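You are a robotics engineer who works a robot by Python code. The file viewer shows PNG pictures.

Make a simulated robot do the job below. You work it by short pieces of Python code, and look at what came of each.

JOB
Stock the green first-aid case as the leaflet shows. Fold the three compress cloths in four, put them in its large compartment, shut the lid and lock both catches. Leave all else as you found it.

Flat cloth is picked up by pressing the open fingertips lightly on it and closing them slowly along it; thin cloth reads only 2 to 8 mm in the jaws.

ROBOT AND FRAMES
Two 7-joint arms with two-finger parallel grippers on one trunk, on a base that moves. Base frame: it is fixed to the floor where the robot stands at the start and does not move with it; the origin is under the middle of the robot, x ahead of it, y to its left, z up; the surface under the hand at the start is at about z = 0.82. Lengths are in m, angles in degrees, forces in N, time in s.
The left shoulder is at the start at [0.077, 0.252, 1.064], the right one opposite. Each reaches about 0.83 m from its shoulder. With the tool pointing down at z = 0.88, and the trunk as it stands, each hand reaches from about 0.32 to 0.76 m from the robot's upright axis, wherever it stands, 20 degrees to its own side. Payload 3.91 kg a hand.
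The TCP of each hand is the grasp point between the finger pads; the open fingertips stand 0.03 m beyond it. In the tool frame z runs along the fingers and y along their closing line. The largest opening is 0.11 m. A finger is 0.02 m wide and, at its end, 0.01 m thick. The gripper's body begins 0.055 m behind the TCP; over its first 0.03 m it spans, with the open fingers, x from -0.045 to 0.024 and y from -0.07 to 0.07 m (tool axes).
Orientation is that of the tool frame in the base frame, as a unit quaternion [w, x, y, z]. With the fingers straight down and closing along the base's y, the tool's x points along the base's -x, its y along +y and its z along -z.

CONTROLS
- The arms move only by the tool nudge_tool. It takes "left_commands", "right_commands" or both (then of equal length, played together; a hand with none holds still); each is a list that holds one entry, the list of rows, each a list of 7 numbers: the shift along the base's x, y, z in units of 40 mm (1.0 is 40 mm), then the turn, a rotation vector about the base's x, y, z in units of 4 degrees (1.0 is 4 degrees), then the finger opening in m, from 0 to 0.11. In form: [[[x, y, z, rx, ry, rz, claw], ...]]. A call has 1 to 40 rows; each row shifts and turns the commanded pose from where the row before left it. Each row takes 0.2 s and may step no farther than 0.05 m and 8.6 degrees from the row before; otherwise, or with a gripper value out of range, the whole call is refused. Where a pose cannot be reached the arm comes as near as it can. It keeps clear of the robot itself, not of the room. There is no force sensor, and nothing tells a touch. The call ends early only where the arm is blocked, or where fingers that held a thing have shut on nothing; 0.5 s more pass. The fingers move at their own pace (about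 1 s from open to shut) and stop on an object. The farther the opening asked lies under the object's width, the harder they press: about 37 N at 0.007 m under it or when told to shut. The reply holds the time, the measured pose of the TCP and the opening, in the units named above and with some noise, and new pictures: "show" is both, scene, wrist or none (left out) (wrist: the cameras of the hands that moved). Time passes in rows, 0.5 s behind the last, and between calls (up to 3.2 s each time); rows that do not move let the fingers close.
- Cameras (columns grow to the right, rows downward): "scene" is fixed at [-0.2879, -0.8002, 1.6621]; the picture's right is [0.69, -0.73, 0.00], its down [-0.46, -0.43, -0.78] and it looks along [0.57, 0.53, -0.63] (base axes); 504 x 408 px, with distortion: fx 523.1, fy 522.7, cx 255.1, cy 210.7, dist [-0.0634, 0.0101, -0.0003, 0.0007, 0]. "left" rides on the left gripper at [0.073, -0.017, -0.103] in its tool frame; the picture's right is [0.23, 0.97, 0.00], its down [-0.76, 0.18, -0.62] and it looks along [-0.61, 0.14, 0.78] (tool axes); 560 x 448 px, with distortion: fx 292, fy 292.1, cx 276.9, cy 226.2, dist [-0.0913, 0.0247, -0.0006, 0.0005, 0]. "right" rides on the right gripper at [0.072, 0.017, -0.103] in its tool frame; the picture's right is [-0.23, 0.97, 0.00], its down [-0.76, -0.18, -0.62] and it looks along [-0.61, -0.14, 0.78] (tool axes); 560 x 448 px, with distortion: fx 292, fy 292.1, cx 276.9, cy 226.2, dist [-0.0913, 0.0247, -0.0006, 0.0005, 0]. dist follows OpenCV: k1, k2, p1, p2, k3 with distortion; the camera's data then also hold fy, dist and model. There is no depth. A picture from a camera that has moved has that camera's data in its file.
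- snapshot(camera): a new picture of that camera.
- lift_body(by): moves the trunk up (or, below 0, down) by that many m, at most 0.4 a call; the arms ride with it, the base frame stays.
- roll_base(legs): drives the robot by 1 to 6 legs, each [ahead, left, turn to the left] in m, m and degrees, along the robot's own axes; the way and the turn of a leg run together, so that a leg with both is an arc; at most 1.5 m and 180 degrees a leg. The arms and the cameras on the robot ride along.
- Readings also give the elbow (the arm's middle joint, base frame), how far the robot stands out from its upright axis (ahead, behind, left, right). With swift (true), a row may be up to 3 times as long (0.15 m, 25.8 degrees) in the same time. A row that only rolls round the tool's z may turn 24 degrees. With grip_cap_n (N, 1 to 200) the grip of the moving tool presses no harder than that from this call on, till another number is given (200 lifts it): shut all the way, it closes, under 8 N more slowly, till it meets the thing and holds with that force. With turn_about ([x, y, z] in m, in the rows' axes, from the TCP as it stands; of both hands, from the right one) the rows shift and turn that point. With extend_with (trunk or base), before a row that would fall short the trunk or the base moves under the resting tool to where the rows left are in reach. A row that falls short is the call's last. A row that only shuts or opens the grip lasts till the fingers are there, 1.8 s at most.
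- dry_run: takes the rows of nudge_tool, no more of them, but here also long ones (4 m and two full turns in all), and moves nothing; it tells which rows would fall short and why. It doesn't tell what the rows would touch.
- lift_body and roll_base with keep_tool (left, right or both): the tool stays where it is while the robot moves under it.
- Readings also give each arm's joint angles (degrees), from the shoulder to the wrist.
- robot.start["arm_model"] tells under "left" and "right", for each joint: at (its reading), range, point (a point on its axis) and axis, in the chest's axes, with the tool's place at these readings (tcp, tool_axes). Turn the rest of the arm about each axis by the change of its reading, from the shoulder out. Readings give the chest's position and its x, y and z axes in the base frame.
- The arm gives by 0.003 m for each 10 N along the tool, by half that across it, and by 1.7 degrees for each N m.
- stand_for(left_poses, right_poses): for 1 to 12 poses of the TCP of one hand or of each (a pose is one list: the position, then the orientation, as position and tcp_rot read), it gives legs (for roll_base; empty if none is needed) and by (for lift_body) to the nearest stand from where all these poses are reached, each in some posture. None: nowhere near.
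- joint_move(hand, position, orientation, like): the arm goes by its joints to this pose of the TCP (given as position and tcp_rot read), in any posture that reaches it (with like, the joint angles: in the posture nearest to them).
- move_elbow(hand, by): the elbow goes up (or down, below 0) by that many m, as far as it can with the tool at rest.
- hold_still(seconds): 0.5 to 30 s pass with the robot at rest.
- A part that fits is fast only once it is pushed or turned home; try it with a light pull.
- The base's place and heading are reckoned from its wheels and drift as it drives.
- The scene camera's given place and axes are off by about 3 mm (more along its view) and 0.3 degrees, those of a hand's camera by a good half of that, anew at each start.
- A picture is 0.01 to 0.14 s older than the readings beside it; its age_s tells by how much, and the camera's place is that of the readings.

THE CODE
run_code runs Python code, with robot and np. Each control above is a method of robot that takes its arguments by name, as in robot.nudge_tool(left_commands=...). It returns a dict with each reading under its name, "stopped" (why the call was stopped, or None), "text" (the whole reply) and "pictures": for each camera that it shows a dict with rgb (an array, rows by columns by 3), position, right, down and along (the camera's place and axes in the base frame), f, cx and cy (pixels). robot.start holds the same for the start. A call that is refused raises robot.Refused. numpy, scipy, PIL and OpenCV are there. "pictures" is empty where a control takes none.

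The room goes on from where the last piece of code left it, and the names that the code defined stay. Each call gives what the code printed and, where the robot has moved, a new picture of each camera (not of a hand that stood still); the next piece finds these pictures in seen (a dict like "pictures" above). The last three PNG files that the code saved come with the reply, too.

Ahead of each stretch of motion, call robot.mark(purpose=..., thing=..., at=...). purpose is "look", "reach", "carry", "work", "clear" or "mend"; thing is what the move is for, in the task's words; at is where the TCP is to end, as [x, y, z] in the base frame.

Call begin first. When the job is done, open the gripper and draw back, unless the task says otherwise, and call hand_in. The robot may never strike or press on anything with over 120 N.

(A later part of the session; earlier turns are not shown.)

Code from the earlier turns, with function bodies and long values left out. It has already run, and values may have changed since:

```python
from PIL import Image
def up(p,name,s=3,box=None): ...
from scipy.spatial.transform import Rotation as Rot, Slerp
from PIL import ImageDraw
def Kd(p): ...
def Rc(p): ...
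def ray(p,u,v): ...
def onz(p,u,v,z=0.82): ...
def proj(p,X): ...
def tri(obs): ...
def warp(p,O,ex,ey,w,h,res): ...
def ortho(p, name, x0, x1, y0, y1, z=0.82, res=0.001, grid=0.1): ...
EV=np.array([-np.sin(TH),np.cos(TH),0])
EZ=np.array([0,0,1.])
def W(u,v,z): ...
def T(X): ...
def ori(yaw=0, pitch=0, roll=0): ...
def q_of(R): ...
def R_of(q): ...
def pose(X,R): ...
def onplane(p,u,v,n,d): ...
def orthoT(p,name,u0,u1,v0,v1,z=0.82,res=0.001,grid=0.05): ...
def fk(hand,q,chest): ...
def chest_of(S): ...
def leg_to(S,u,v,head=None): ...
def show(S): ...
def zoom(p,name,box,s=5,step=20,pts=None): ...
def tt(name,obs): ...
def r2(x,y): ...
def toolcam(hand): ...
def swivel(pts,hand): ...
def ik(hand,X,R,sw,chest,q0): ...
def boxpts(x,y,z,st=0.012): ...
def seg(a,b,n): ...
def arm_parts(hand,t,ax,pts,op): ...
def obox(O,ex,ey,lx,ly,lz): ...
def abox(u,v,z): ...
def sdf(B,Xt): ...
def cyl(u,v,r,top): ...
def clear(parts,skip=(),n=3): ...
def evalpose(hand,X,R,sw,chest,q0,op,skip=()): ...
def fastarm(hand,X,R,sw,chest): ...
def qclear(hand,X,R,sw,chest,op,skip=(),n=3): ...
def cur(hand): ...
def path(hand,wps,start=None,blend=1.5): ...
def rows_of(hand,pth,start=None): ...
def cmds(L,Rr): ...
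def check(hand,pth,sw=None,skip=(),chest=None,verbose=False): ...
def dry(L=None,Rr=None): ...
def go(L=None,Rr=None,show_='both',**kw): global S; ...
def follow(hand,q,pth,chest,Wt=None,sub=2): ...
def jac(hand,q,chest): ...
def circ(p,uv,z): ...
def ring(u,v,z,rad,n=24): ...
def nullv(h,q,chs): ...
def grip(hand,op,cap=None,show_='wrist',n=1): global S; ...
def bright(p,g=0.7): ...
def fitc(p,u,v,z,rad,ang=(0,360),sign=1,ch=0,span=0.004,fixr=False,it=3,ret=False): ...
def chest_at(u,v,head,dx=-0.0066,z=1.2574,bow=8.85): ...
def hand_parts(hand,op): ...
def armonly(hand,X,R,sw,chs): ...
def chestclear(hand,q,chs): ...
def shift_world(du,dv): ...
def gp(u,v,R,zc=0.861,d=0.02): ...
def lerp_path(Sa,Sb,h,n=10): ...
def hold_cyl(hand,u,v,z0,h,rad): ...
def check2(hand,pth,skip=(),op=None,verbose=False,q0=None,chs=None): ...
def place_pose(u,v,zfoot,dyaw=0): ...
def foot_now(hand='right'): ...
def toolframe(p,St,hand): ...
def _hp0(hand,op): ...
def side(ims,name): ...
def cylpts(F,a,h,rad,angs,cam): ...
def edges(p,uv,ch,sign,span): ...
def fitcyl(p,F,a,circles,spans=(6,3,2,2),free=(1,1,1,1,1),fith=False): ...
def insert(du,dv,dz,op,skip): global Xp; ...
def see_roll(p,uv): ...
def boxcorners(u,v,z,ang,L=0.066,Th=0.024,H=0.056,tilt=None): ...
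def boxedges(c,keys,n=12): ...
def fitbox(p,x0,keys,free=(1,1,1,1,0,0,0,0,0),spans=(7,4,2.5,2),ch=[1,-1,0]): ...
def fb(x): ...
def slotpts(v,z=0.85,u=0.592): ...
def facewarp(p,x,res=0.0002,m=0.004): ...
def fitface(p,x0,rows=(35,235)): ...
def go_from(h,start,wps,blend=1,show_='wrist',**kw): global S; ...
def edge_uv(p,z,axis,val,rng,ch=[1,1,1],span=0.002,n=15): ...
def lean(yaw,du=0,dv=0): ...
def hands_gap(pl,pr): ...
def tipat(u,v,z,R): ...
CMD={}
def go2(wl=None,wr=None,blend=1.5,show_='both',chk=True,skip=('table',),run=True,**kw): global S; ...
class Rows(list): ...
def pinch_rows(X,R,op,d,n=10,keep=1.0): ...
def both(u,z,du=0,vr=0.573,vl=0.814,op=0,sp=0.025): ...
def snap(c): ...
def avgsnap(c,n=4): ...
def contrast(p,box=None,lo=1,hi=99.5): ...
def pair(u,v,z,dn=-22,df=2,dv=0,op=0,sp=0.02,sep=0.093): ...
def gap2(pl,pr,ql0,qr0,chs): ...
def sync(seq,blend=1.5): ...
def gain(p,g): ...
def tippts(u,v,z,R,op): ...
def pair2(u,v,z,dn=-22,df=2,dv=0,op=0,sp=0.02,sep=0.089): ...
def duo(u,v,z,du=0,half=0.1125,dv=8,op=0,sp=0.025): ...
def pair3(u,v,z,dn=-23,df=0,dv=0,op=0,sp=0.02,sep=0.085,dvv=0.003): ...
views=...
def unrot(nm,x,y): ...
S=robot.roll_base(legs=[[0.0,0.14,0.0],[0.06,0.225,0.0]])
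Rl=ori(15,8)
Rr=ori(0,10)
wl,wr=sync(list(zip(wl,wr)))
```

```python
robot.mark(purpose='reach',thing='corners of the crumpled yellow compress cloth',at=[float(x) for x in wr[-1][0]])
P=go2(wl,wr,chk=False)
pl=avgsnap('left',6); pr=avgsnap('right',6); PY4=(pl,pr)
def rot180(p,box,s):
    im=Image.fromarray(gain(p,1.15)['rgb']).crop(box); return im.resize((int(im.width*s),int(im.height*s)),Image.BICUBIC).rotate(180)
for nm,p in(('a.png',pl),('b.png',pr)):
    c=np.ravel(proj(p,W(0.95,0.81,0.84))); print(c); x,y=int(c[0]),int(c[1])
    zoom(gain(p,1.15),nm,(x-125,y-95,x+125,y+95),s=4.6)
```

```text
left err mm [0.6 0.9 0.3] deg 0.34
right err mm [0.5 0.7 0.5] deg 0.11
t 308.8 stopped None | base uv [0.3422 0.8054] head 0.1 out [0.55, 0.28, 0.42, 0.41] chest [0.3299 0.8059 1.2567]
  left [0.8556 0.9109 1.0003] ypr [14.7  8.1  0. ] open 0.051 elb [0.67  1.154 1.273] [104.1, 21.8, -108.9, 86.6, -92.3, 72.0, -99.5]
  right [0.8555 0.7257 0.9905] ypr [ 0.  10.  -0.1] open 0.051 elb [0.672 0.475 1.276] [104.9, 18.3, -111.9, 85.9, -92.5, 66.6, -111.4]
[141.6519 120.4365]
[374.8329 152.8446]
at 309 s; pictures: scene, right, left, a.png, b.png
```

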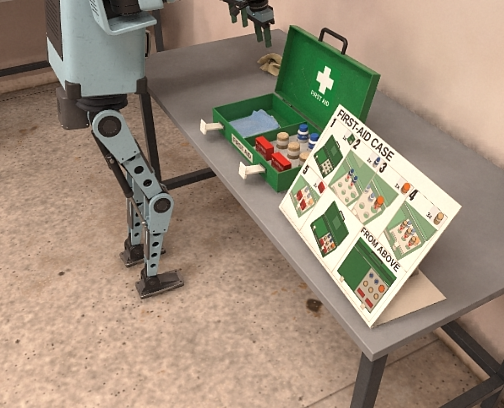

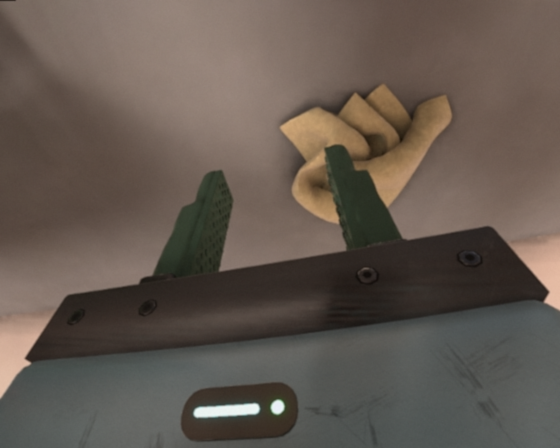

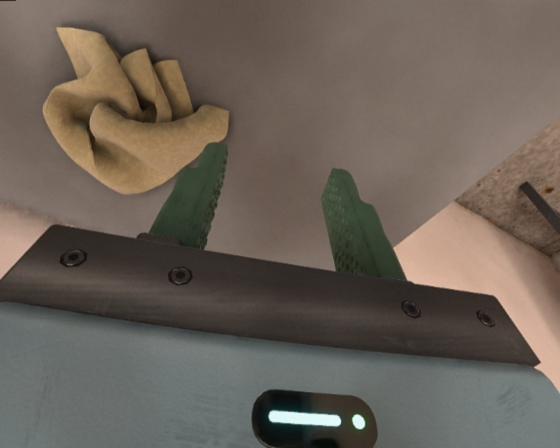

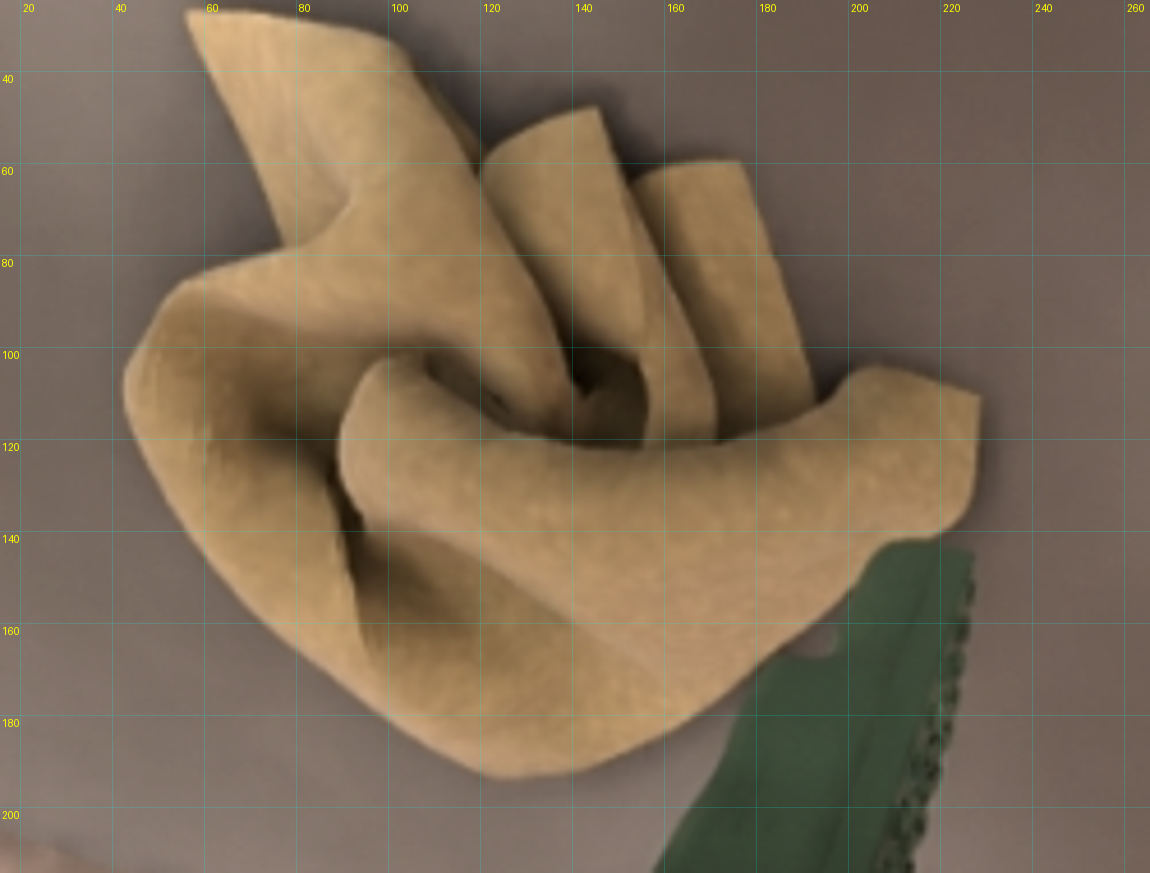

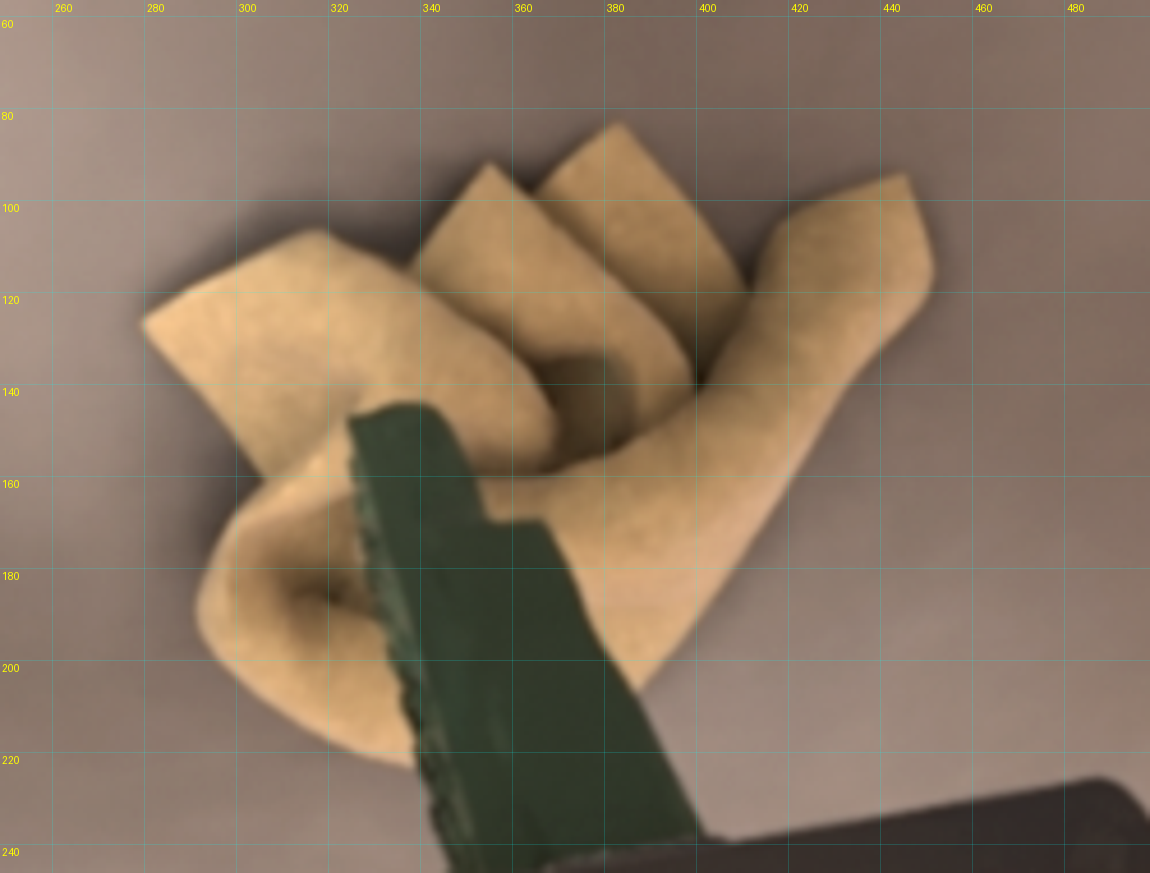

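```python
for nm,a,b in(('D',(56,27),(279.5,126.5)),('E',(101,33),(317,106)),('C',(145.5,47.5),(355,91.5)),('B',(176.5,59.5),(383,83.5)),('A',(228.5,110),(445.5,94.5)),('A side1',(201,104.5),(419,103)),('A side2',(225,134),(452,116)),('D fold',(137,107),(369,148))): tt(nm,[(pl,)+a,(pr,)+b])
side([orthoT(gain(p,1.2),None,0.86,1.07,0.69,0.93,z=z,res=0.0004,grid=0.025) for p,z in((pl,0.828),(pr,0.831))],'a.png')
for px in((66,52),(78,78)): print([T(onz(pl,*px,z)).round(3) for z in(0.823,0.83)])
for px in((293,142),(306,160)): print([T(onz(pr,*px,z)).round(3) for z in(0.826,0.833)])
```

```text
D [0.9106 0.7227 0.8203] [0.0001, 0.0001]
E [0.8957 0.7609 0.8255] [0.0001, 0.0001]
C [0.8915 0.7964 0.8224] [0.0, 0.0]
B [0.8909 0.8225 0.819 ] [0.0004, 0.0004]
A [0.9122 0.8807 0.8218] [0.0007, 0.0007]
A side1 [0.916  0.8554 0.8244] [0.0011, 0.0011]
A side2 [0.9318 0.8864 0.8306] [0.0002, 0.0002]
D fold [0.9391 0.8037 0.8421] [0.0018, 0.0018]
[array([0.926, 0.732, 0.823]), array([0.923, 0.736, 0.83 ])]
[array([0.946, 0.743, 0.823]), array([0.942, 0.746, 0.83 ])]
[array([0.927, 0.733, 0.826]), array([0.923, 0.733, 0.833])]
[array([0.952, 0.742, 0.826]), array([0.947, 0.742, 0.833])]
at 309 s; pictures: a.png
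```

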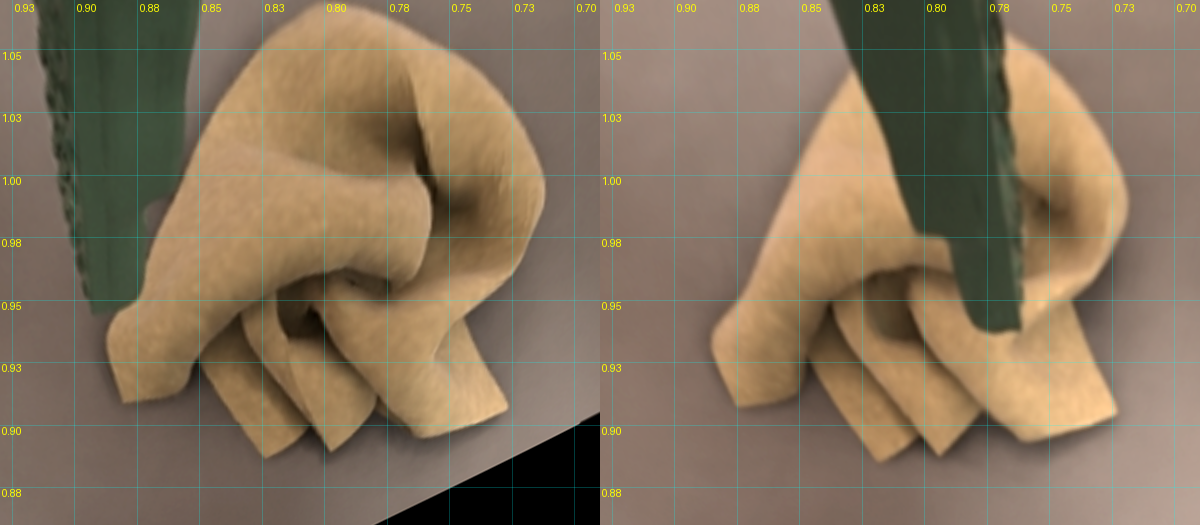

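```python
PD=np.array([0.9195,0.7505]); PA=np.array([0.930,0.872])
for yr,pr_,yl,pl_ in((48,17,-20,17),(42,17,-20,15),(52,20,-25,17)):
    RD=ori(yr,pr_); RA=ori(yl,pl_)
    wr=[(tipat(PD[0]-0.005,PD[1]-0.008,0.885,RD),RD,0.044,0.03),(tipat(PD[0],PD[1],0.829,RD),RD,0.044,0.015)]
    wl=[(tipat(PA[0]-0.005,PA[1]+0.012,0.885,RA),RA,0.046,0.03),(tipat(PA[0],PA[1],0.826,RA),RA,0.046,0.015)]
    wl,wr=sync(list(zip(wl,wr)))
    go2(wl,wr,run=False)
```

```text
left rows 13 end sw 15 limit margins [66. 33. 35. 57. 64. 44. 29.] min clear [((0.228, 'body', 'wall'), 11), ((0.228, 'body', 'wall'), 12), ((0.229, 'body', 'wall'), 10)]
right rows 13 end sw 14 limit margins [66. 34. 35. 56. 70. 49. -7.] min clear [((0.048, 'shell', 'lid'), 8), ((0.048, 'shell', 'lid'), 9), ((0.05, 'shell', 'lid'), 7)]
hands gap (0.023, 'body', 'body') at 12 end (0.023, 'body', 'body')
right hand would fall short: row 9, 10, 11, 12 (row 9: joint 7 at its end (1 is at the shoulder); short by 0.01 m and 1.0 degrees; another posture of the arm reaches the last pose; with extend_with the robot looks for a place from which the rows are in reach)
left rows 12 end sw 15 limit margins [66. 32. 36. 55. 66. 44. 26.] min clear [((0.224, 'body', 'wall'), 11), ((0.225, 'body', 'wall'), 10), ((0.226, 'body', 'wall'), 9)]
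right rows 12 end sw 15 limit margins [66. 34. 35. 57. 69. 49.  2.] min clear [((0.052, 'shell', 'lid'), 7), ((0.052, 'shell', 'lid'), 8), ((0.054, 'shell', 'lid'), 6)]
hands gap (0.019, 'body', 'body') at 11 end (0.019, 'body', 'body')
every row is in reach
left rows 13 end sw 15 limit margins [66. 34. 36. 57. 65. 44. 23.] min clear [((0.224, 'body', 'wall'), 11), ((0.224, 'body', 'wall'), 12), ((0.225, 'body', 'wall'), 10)]
right rows 13 end sw 13 limit margins [ 66.  37.  35.  58.  69.  49. -12.] min clear [((0.038, 'shell', 'lid'), 9), ((0.039, 'shell', 'lid'), 8), ((0.04, 'shell', 'lid'), 10)]
hands gap (0.032, 'body', 'body') at 12 end (0.032, 'body', 'body')
right hand would fall short: row 8, 9, 10, 11, 12 (row 8: joint 7 at its end (1 is at the shoulder); short by 0.006 m and 3.0 degrees; another posture of the arm reaches the last pose; with extend_with the robot looks for a place from which the rows are in reach)
at 309 s; pictures: scene
```

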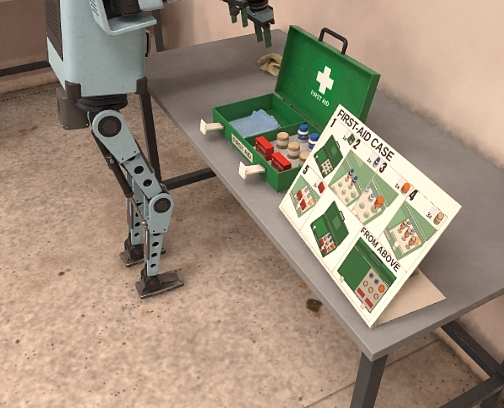

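```python
for yr,pr_,yl,pl_ in((-120,-20,-25,18),(-130,-20,-25,18),(36,17,-25,18),(38,20,-28,18)):
    RD=ori(yr,pr_); RA=ori(yl,pl_)
    wr=[(tipat(PD[0]-0.03,PD[1]-0.06,0.94,ori(yr*0.6,0)),ori(yr*0.6,0),0.044,0.03),(tipat(PD[0]-0.005,PD[1]-0.008,0.875,RD),RD,0.044,0.03),(tipat(PD[0],PD[1],0.829,RD),RD,0.044,0.015)]
    wl=[(tipat(PA[0]-0.03,PA[1]+0.05,0.94,ori(-10,14)),ori(-10,14),0.046,0.03),(tipat(PA[0]-0.005,PA[1]+0.012,0.875,RA),RA,0.046,0.03),(tipat(PA[0],PA[1],0.826,RA),RA,0.046,0.015)]
    wl,wr=sync(list(zip(wl,wr))); print(yr)
    go2(wl,wr,run=False)
```

```text
-120
left rows 22 end sw 15 limit margins [66. 35. 36. 58. 64. 43. 24.] min clear [((0.225, 'body', 'wall'), 21), ((0.226, 'body', 'wall'), 20), ((0.227, 'body', 'wall'), 19)]
right rows 22 end sw 13 limit margins [65. 36. 35. 55. 72. 43. 63.] min clear [((0.034, 'shell', 'lid'), 17), ((0.034, 'shell', 'lid'), 18), ((0.036, 'shell', 'lid'), 19)]
hands gap (0.047, 'body', 'cam') at 21 end (0.047, 'body', 'cam')
every row is in reach
-130
left rows 23 end sw 15 limit margins [66. 35. 36. 58. 64. 43. 24.] min clear [((0.225, 'body', 'wall'), 22), ((0.226, 'body', 'wall'), 21), ((0.227, 'body', 'wall'), 20)]
right rows 23 end sw 16 limit margins [65. 36. 35. 58. 72. 43. 63.] min clear [((0.04, 'shell', 'lid'), 18), ((0.04, 'shell', 'lid'), 19), ((0.042, 'shell', 'lid'), 17)]
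hands gap (0.05, 'body', 'body') at 22 end (0.05, 'body', 'body')
every row is in reach
36
left rows 12 end sw 15 limit margins [66. 35. 36. 58. 64. 44. 24.] min clear [((0.225, 'body', 'wall'), 10), ((0.225, 'body', 'wall'), 11), ((0.227, 'body', 'wall'), 9)]
right rows 12 end sw 15 limit margins [66. 34. 35. 58. 69. 44. 11.] min clear [((0.055, 'shell', 'lid'), 7), ((0.056, 'shell', 'lid'), 8), ((0.057, 'shell', 'lid'), 6)]
hands gap (0.015, 'body', 'body') at 11 end (0.015, 'body', 'body')
every row is in reach
38
left rows 12 end sw 15 limit margins [66. 35. 36. 58. 65. 44. 20.] min clear [((0.223, 'body', 'wall'), 10), ((0.223, 'body', 'wall'), 11), ((0.225, 'body', 'wall'), 9)]
right rows 12 end sw 15 limit margins [66. 36. 35. 59. 66. 44. 11.] min clear [((0.048, 'shell', 'lid'), 8), ((0.049, 'shell', 'lid'), 7), ((0.051, 'shell', 'lid'), 9)]
hands gap (0.02, 'body', 'body') at 11 end (0.02, 'body', 'body')
every row is in reach
at 309 s; pictures: scene
```

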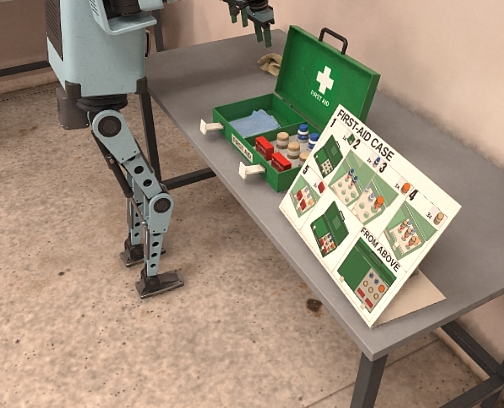

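```python
RD=ori(-119,-18); RA=ori(-24,17)
wr=[(tipat(PD[0]-0.035,PD[1]-0.035,0.93,ori(-70,0)),ori(-70,0),0.044,0.03),(tipat(PD[0]-0.004,PD[1]-0.006,0.875,RD),RD,0.044,0.03),(tipat(PD[0]-0.001,PD[1]-0.002,0.855,RD),RD,0.044,0.015)]
wl=[(tipat(PA[0]-0.035,PA[1]+0.06,0.94,ori(-8,13)),ori(-8,13),0.046,0.03),(tipat(PA[0]-0.008,PA[1]+0.012,0.88,RA),RA,0.046,0.03),(tipat(PA[0]-0.003,PA[1]+0.002,0.856,RA),RA,0.046,0.015)]
wl,wr=sync(list(zip(wl,wr)))
robot.mark(purpose='reach',thing='two corners of the yellow compress cloth',at=[float(x) for x in tipat(PD[0],PD[1],0.829,RD)])
P=go2(wl,wr)
pl=avgsnap('left'); pr=avgsnap('right')
def show_tips(items,u0,u1,v0,v1,name,res=0.0003):
    ims=[]
    for p,z,pts in items:
        im=orthoT(gain(p,1.3),None,u0,u1,v0,v1,z=z,res=res,grid=0.025); d=ImageDraw.Draw(im)
        for X in pts:
            u,v,_=T(X); x=(v1-v)/res; y=(u1-u)/res; d.ellipse([x-2,y-2,x+2,y+2],fill=(255,0,255))
        ims.append(im)
    side(ims,name)
show_tips([(pl,0.824,tippts(PA[0],PA[1],0.826,RA,0.046))],0.875,0.99,0.80,0.925,'a.png',res=0.00018)
show_tips([(pr,0.826,tippts(PD[0],PD[1],0.829,RD,0.044))],0.875,0.99,0.70,0.825,'b.png',res=0.00018)
```

```text
left rows 20 end sw 15 limit margins [66. 36. 36. 58. 65. 43. 26.] min clear [((0.227, 'body', 'wall'), 19), ((0.228, 'body', 'wall'), 18), ((0.231, 'body', 'wall'), 17)]
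right rows 20 end sw 14 limit margins [65. 36. 35. 58. 72. 44. 63.] min clear [((0.04, 'shell', 'lid'), 17), ((0.041, 'shell', 'lid'), 18), ((0.041, 'shell', 'lid'), 19)]
hands gap (0.043, 'body', 'cam') at 13 end (0.044, 'body', 'cam')
left err mm [0.2 2.  0.2] deg 0.16
right err mm [0.7 1.5 0.4] deg 0.11
t 313.3 stopped None | base uv [0.3422 0.8054] head 0.1 out [0.63, 0.28, 0.38, 0.38] chest [0.3296 0.806  1.257 ]
  left [0.9192 0.8795 0.8849] ypr [-23.9  17.1  -0.1] open 0.0451 elb [0.674 1.109 1.19 ] [89.4, 13.7, -109.7, 64.9, -99.5, 51.6, -145.9]
  right [0.9147 0.7419 0.8839] ypr [-119.   -17.9   -0.1] open 0.0451 elb [0.671 0.503 1.182] [87.9, 13.4, -107.5, 59.0, -83.3, 50.1, -17.2]
at 313 s; pictures: scene, right, left, a.png, b.png
```

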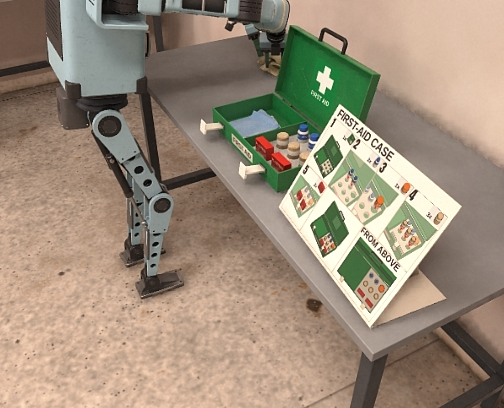

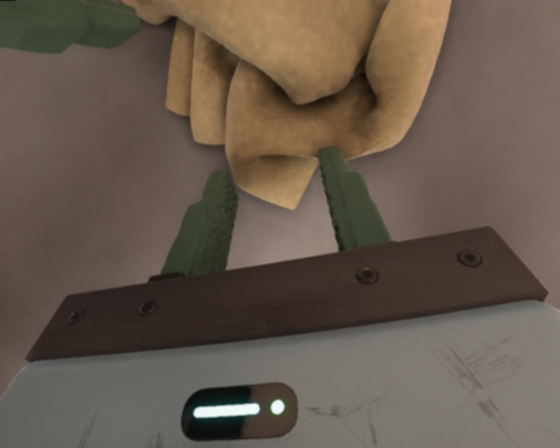

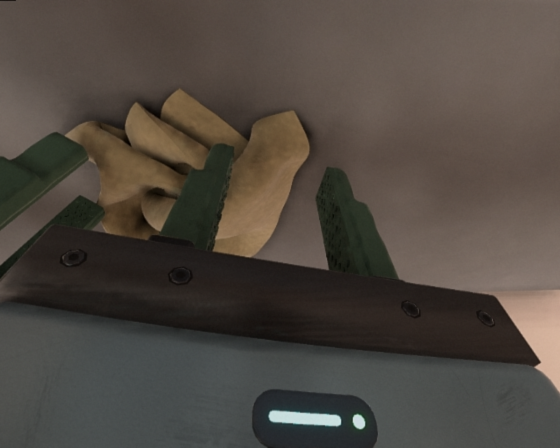

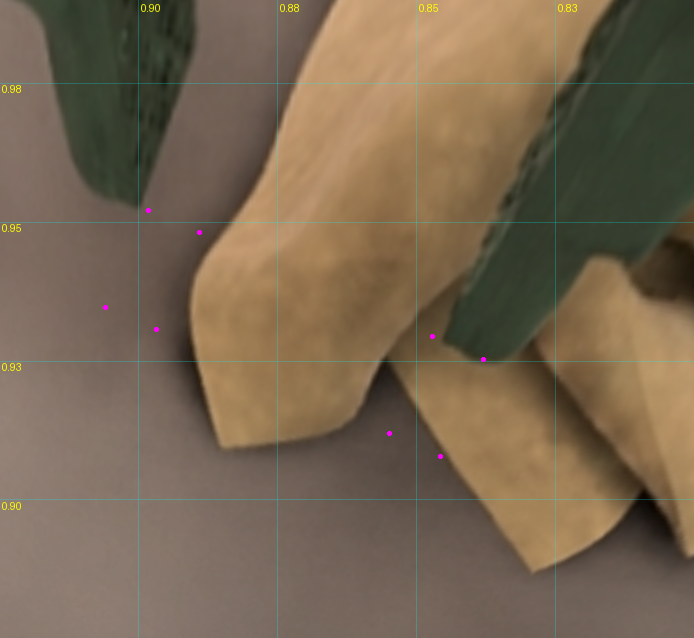

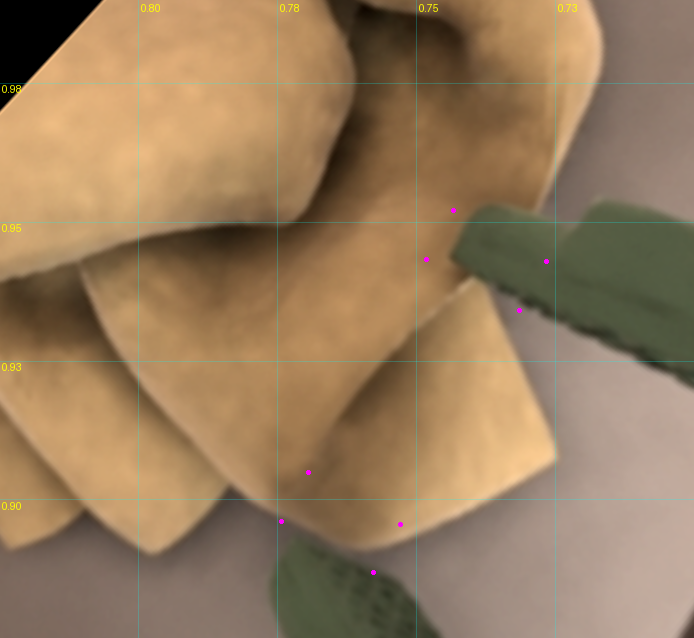

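```python
RD=ori(-118,-12); RA=ori(-22,15)
XR=tipat(0.917,0.7465,0.8262,RD); XL=tipat(0.929,0.872,0.824,RA)
wl,wr=sync([((XL+0.01*EZ,RA,0.046,0.012),(XR+0.01*EZ,RD,0.044,0.012)),((XL,RA,0.046,0.006),(XR,RD,0.044,0.006))])
P=go2(wl,wr,blend=1)
up(gain(P['right'],1.4),'a.png',s=2); up(gain(P['left'],1.4),'b.png',s=2)
```

```text
left rows 5 end sw 14 limit margins [81. 33. 37. 54. 65. 63. 24.] min clear [((0.224, 'body', 'wall'), 2), ((0.224, 'body', 'wall'), 3), ((0.224, 'body', 'wall'), 4)]
right rows 5 end sw 14 limit margins [ 82.  31.  38.  48.  81.  60. 151.] min clear [((0.045, 'shell', 'lid'), 0), ((0.054, 'shell', 'lid'), 1), ((0.061, 'shell', 'lid'), 2)]
hands gap (0.033, 'body', 'cam') at 2 end (0.033, 'body', 'cam')
left err mm [-0.3  1.7 -0.3] deg 0.34
right err mm [0.3 1.7 1.6] deg 0.47
t 315.0 stopped None | base uv [0.3422 0.8054] head 0.1 out [0.64, 0.28, 0.36, 0.35] chest [0.3294 0.8061 1.257 ]
  left [0.9215 0.8766 0.8527] ypr [-22.2  15.3   0. ] open 0.0451 elb [0.672 1.086 1.168] [85.5, 9.9, -109.7, 56.9, -98.3, 51.2, -148.1]
  right [0.9144 0.7427 0.8571] ypr [-117.7  -12.1    0.4] open 0.044 elb [0.671 0.536 1.167] [85.4, 7.8, -108.7, 49.9, -82.9, 54.3, -20.9]
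at 315 s; pictures: scene, right, left, a.png, b.png
```

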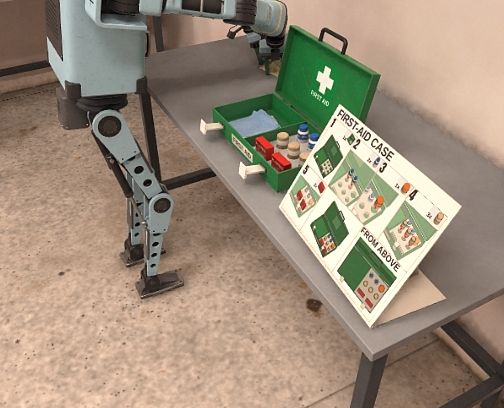

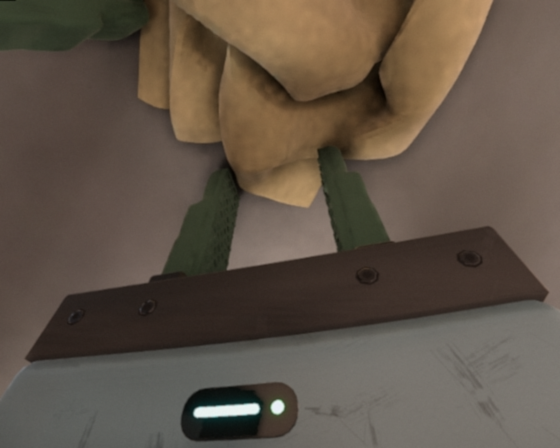

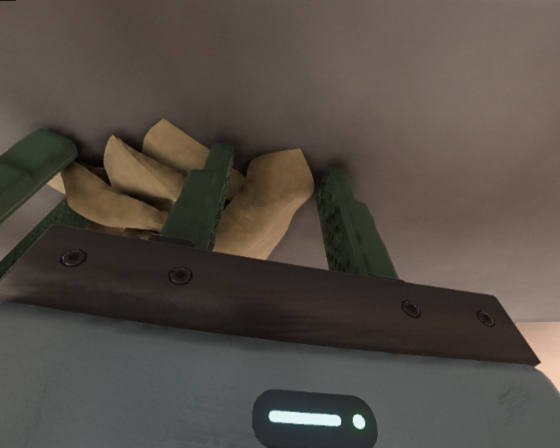

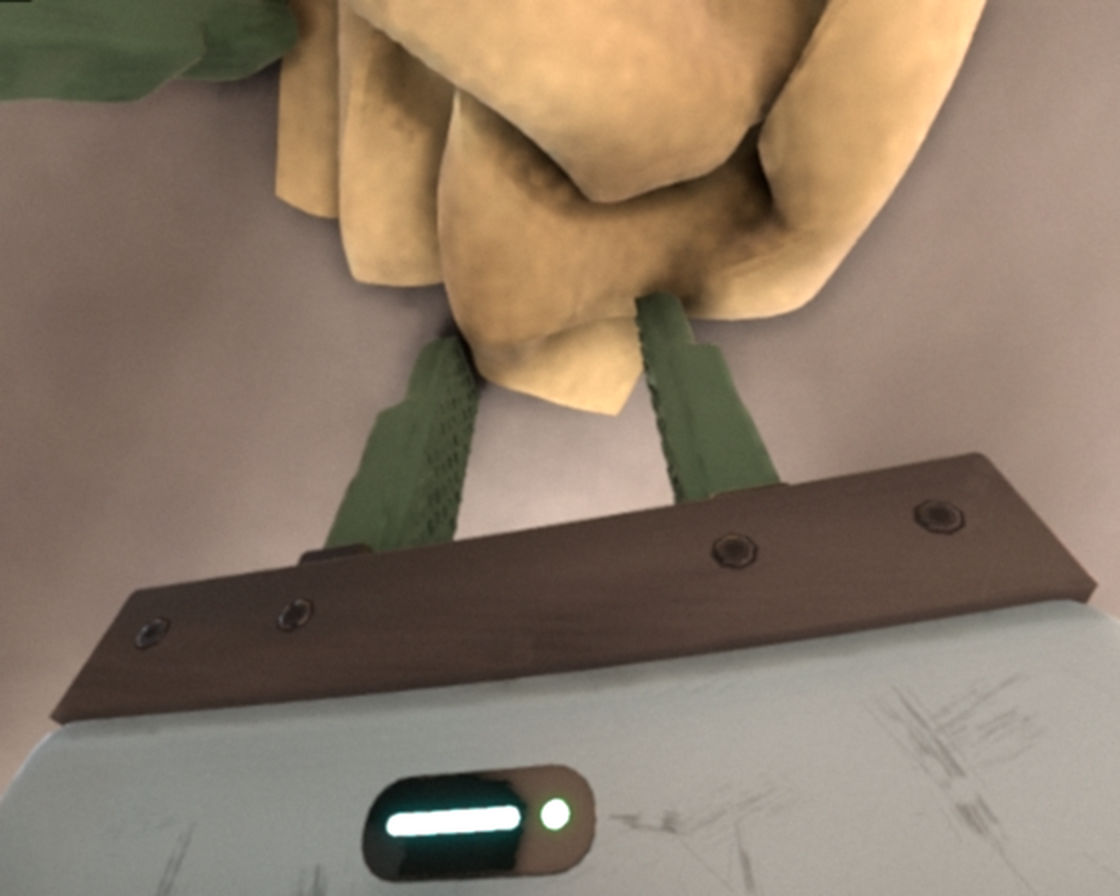

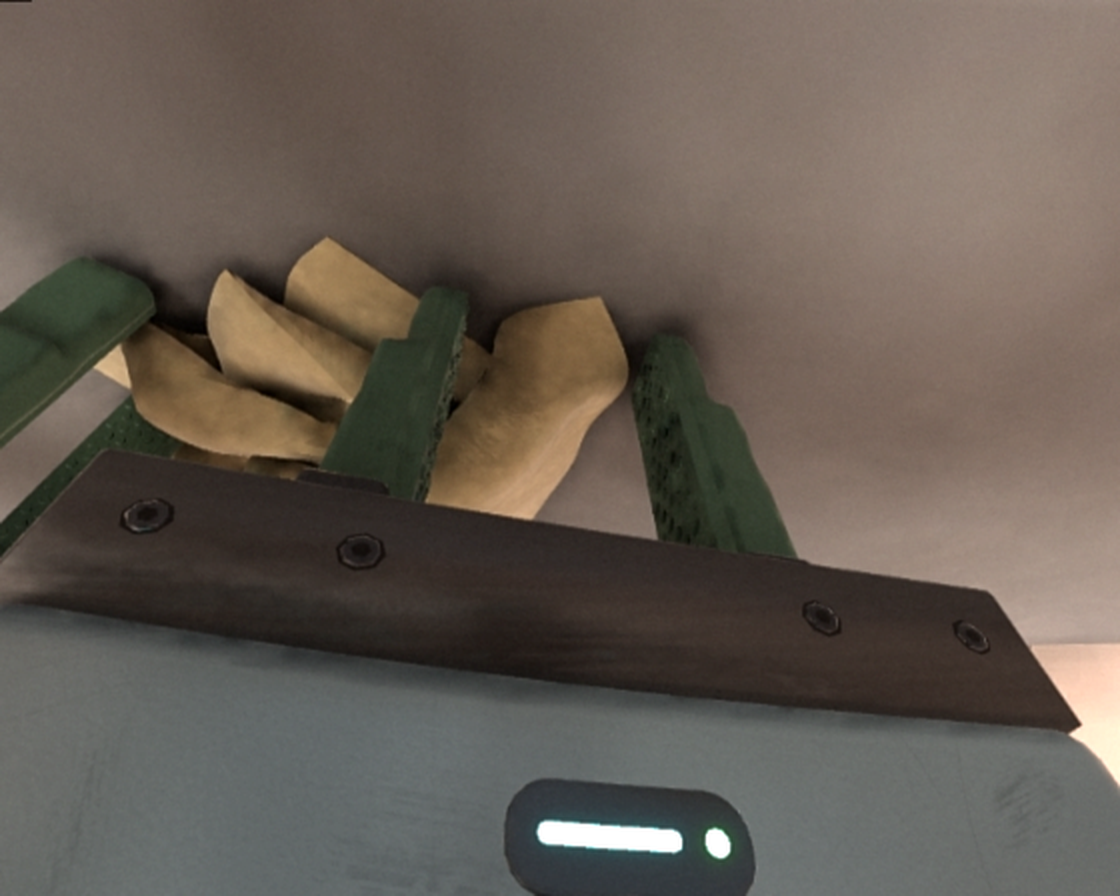

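```python
robot.mark(purpose='work',thing='pinch two corners of the yellow compress cloth',at=[float(x) for x in XR])
P=go2(Rows(pinch_rows(XL+0.0012*EZ,RA,0.046,EV,keep=0,n=8)[1:]),Rows(pinch_rows(XR,RD,0.044,EV,keep=0,n=8)[1:]),chk=False)
up(gain(P['right'],1.4),'a.png',s=2); up(gain(P['left'],1.4),'b.png',s=2)
```

```text
left err mm [0.3 1.8 0.8] deg 0.26
right err mm [0.6 1.5 2. ] deg 0.11
t 323.1 stopped None | base uv [0.3422 0.8054] head 0.1 out [0.64, 0.28, 0.36, 0.35] chest [0.3294 0.806  1.2569]
  left [0.9221 0.8767 0.855 ] ypr [-22.3  15.1   0.1] open 0.002 elb [0.673 1.086 1.169] [85.7, 9.8, -109.6, 56.8, -98.0, 51.6, -148.3]
  right [0.9146 0.7425 0.8575] ypr [-118.1  -12.     0.1] open 0.0024 elb [0.671 0.537 1.167] [85.3, 7.7, -108.5, 49.5, -82.6, 54.6, -21.0]
at 323 s; pictures: scene, right, left, a.png, b.png
```

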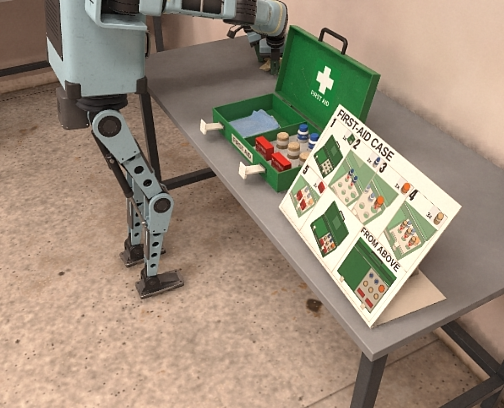

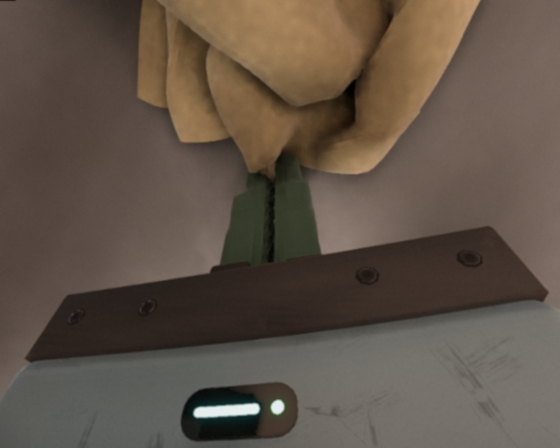

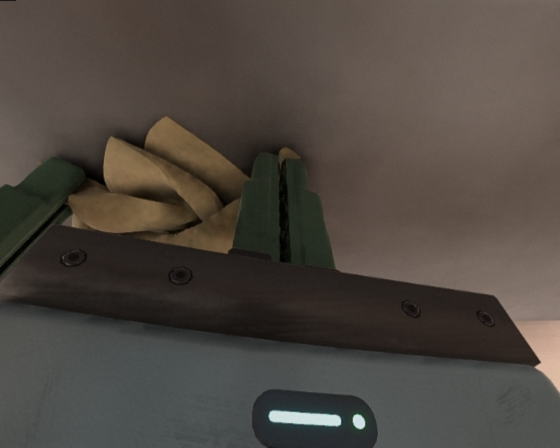

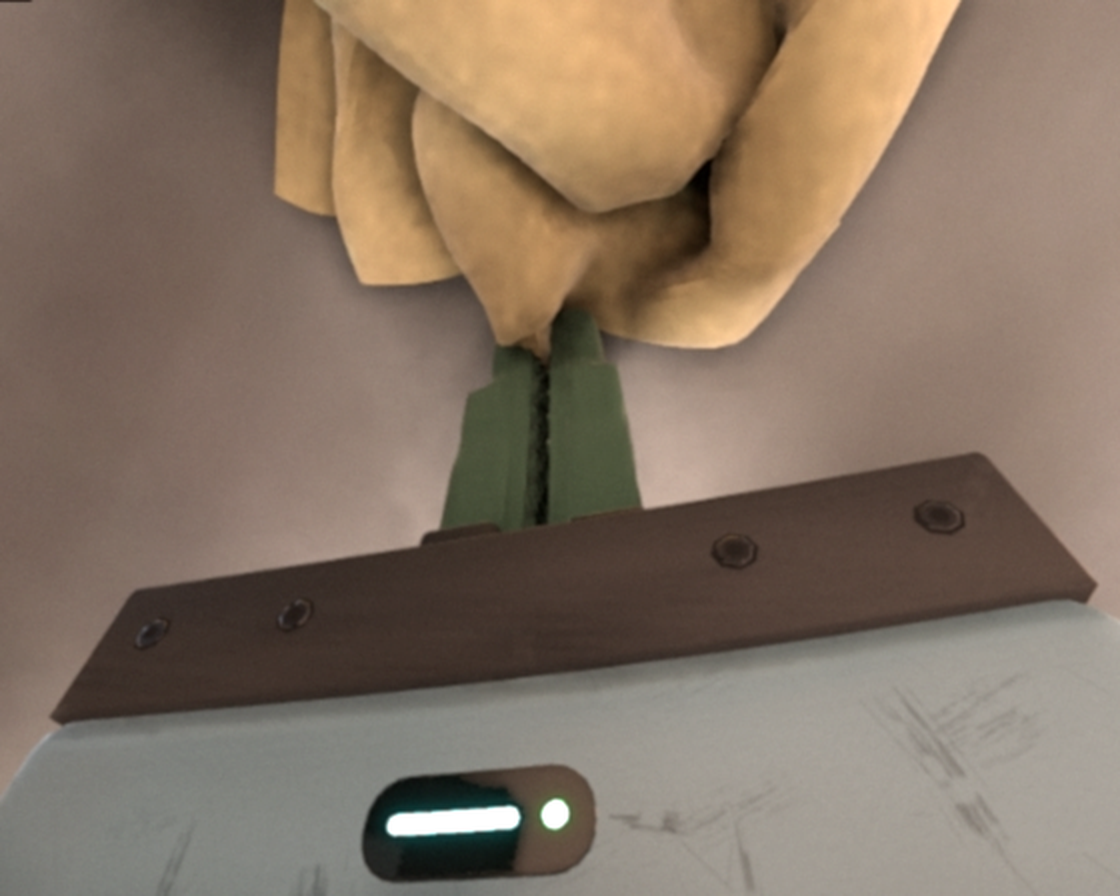

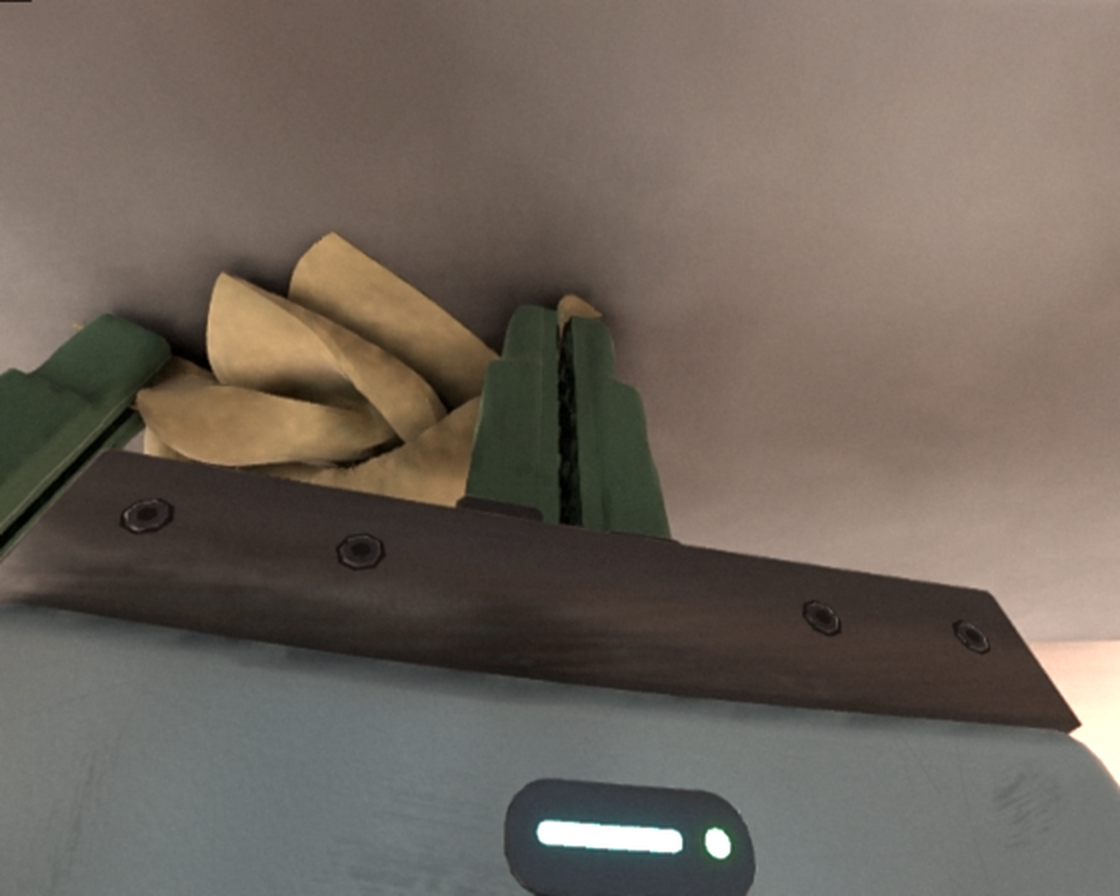

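```python
def corners(u,v,z,sep,yl=-30,yr=-125,pl_=10,pr_=-10,du=0,op=0,sp=0.025):
    Rl=Rot.from_rotvec(np.radians(du)*EV)*ori(yl,pl_); Rr=Rot.from_rotvec(np.radians(du)*EV)*ori(yr,pr_)
    return (tipat(u+0.002,v+sep/2,z+0.821,Rl),Rl,op,sp),(tipat(u-0.002,v-sep/2,z+0.8266,Rr),Rr,op,sp)
seq=[corners(0.92,0.815,0.05,0.135,yl=-24,yr=-119,pl_=15,pr_=-12,sp=0.016),corners(0.91,0.845,0.16,0.19,yl=-28,yr=-122,pl_=14,pr_=-12,sp=0.025),corners(0.89,0.85,0.31,0.22,yl=-30,yr=-125,pl_=14,pr_=-12,sp=0.03)]
wl,wr=sync(seq)
go2(wl,wr,run=False)
```

```text
left rows 15 end sw 10 limit margins [54. 33. 37. 56. 66. 37. 15.] min clear [((0.224, 'body', 'wall'), 0), ((0.226, 'body', 'wall'), 1), ((0.228, 'body', 'wall'), 2)]
right rows 15 end sw 14 limit margins [ 54.  31.  38.  48.  81.  37. 151.] min clear [((0.059, 'shell', 'lid'), 2), ((0.06, 'shell', 'lid'), 1), ((0.061, 'shell', 'lid'), 0)]
hands gap (0.034, 'body', 'cam') at 0 end (0.123, 'body', 'cam')
every row is in reach
at 323 s; pictures: scene
```

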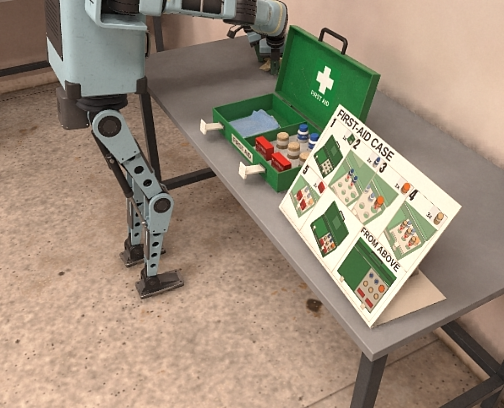

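```python
robot.mark(purpose='work',thing='spread the yellow compress cloth',at=[float(x) for x in wr[-1][0]])
P=go2(wl,wr,chk=False)
pl=avgsnap('left'); pr=avgsnap('right'); ps=avgsnap('scene')
up(gain(pr,1.3),'a.png',s=2); up(gain(pl,1.3),'b.png',s=2); zoom(gain(ps,1.1),'c.png',(200,0,320,100),s=8,step=10)
```

```text
left err mm [0.8 2.2 0.1] deg 0.09
right err mm [1.2 0.6 0.5] deg 0.18
t 326.6 stopped None | base uv [0.3422 0.8054] head 0.1 out [0.62, 0.28, 0.48, 0.41] chest [0.3297 0.8059 1.2571]
  left [0.8865 0.9658 1.1602] ypr [-30.1  14.    0. ] open 0.002 elb [0.634 1.213 1.338] [116.5, 32.8, -101.2, 86.0, -80.5, 76.7, -157.5]
  right [0.8857 0.7355 1.1664] ypr [-125.1  -12.    -0.2] open 0.0024 elb [0.659 0.473 1.349] [116.9, 19.0, -102.1, 74.9, -71.4, 76.9, -1.4]
at 327 s; pictures: scene, right, left, a.png, b.png, c.png
```

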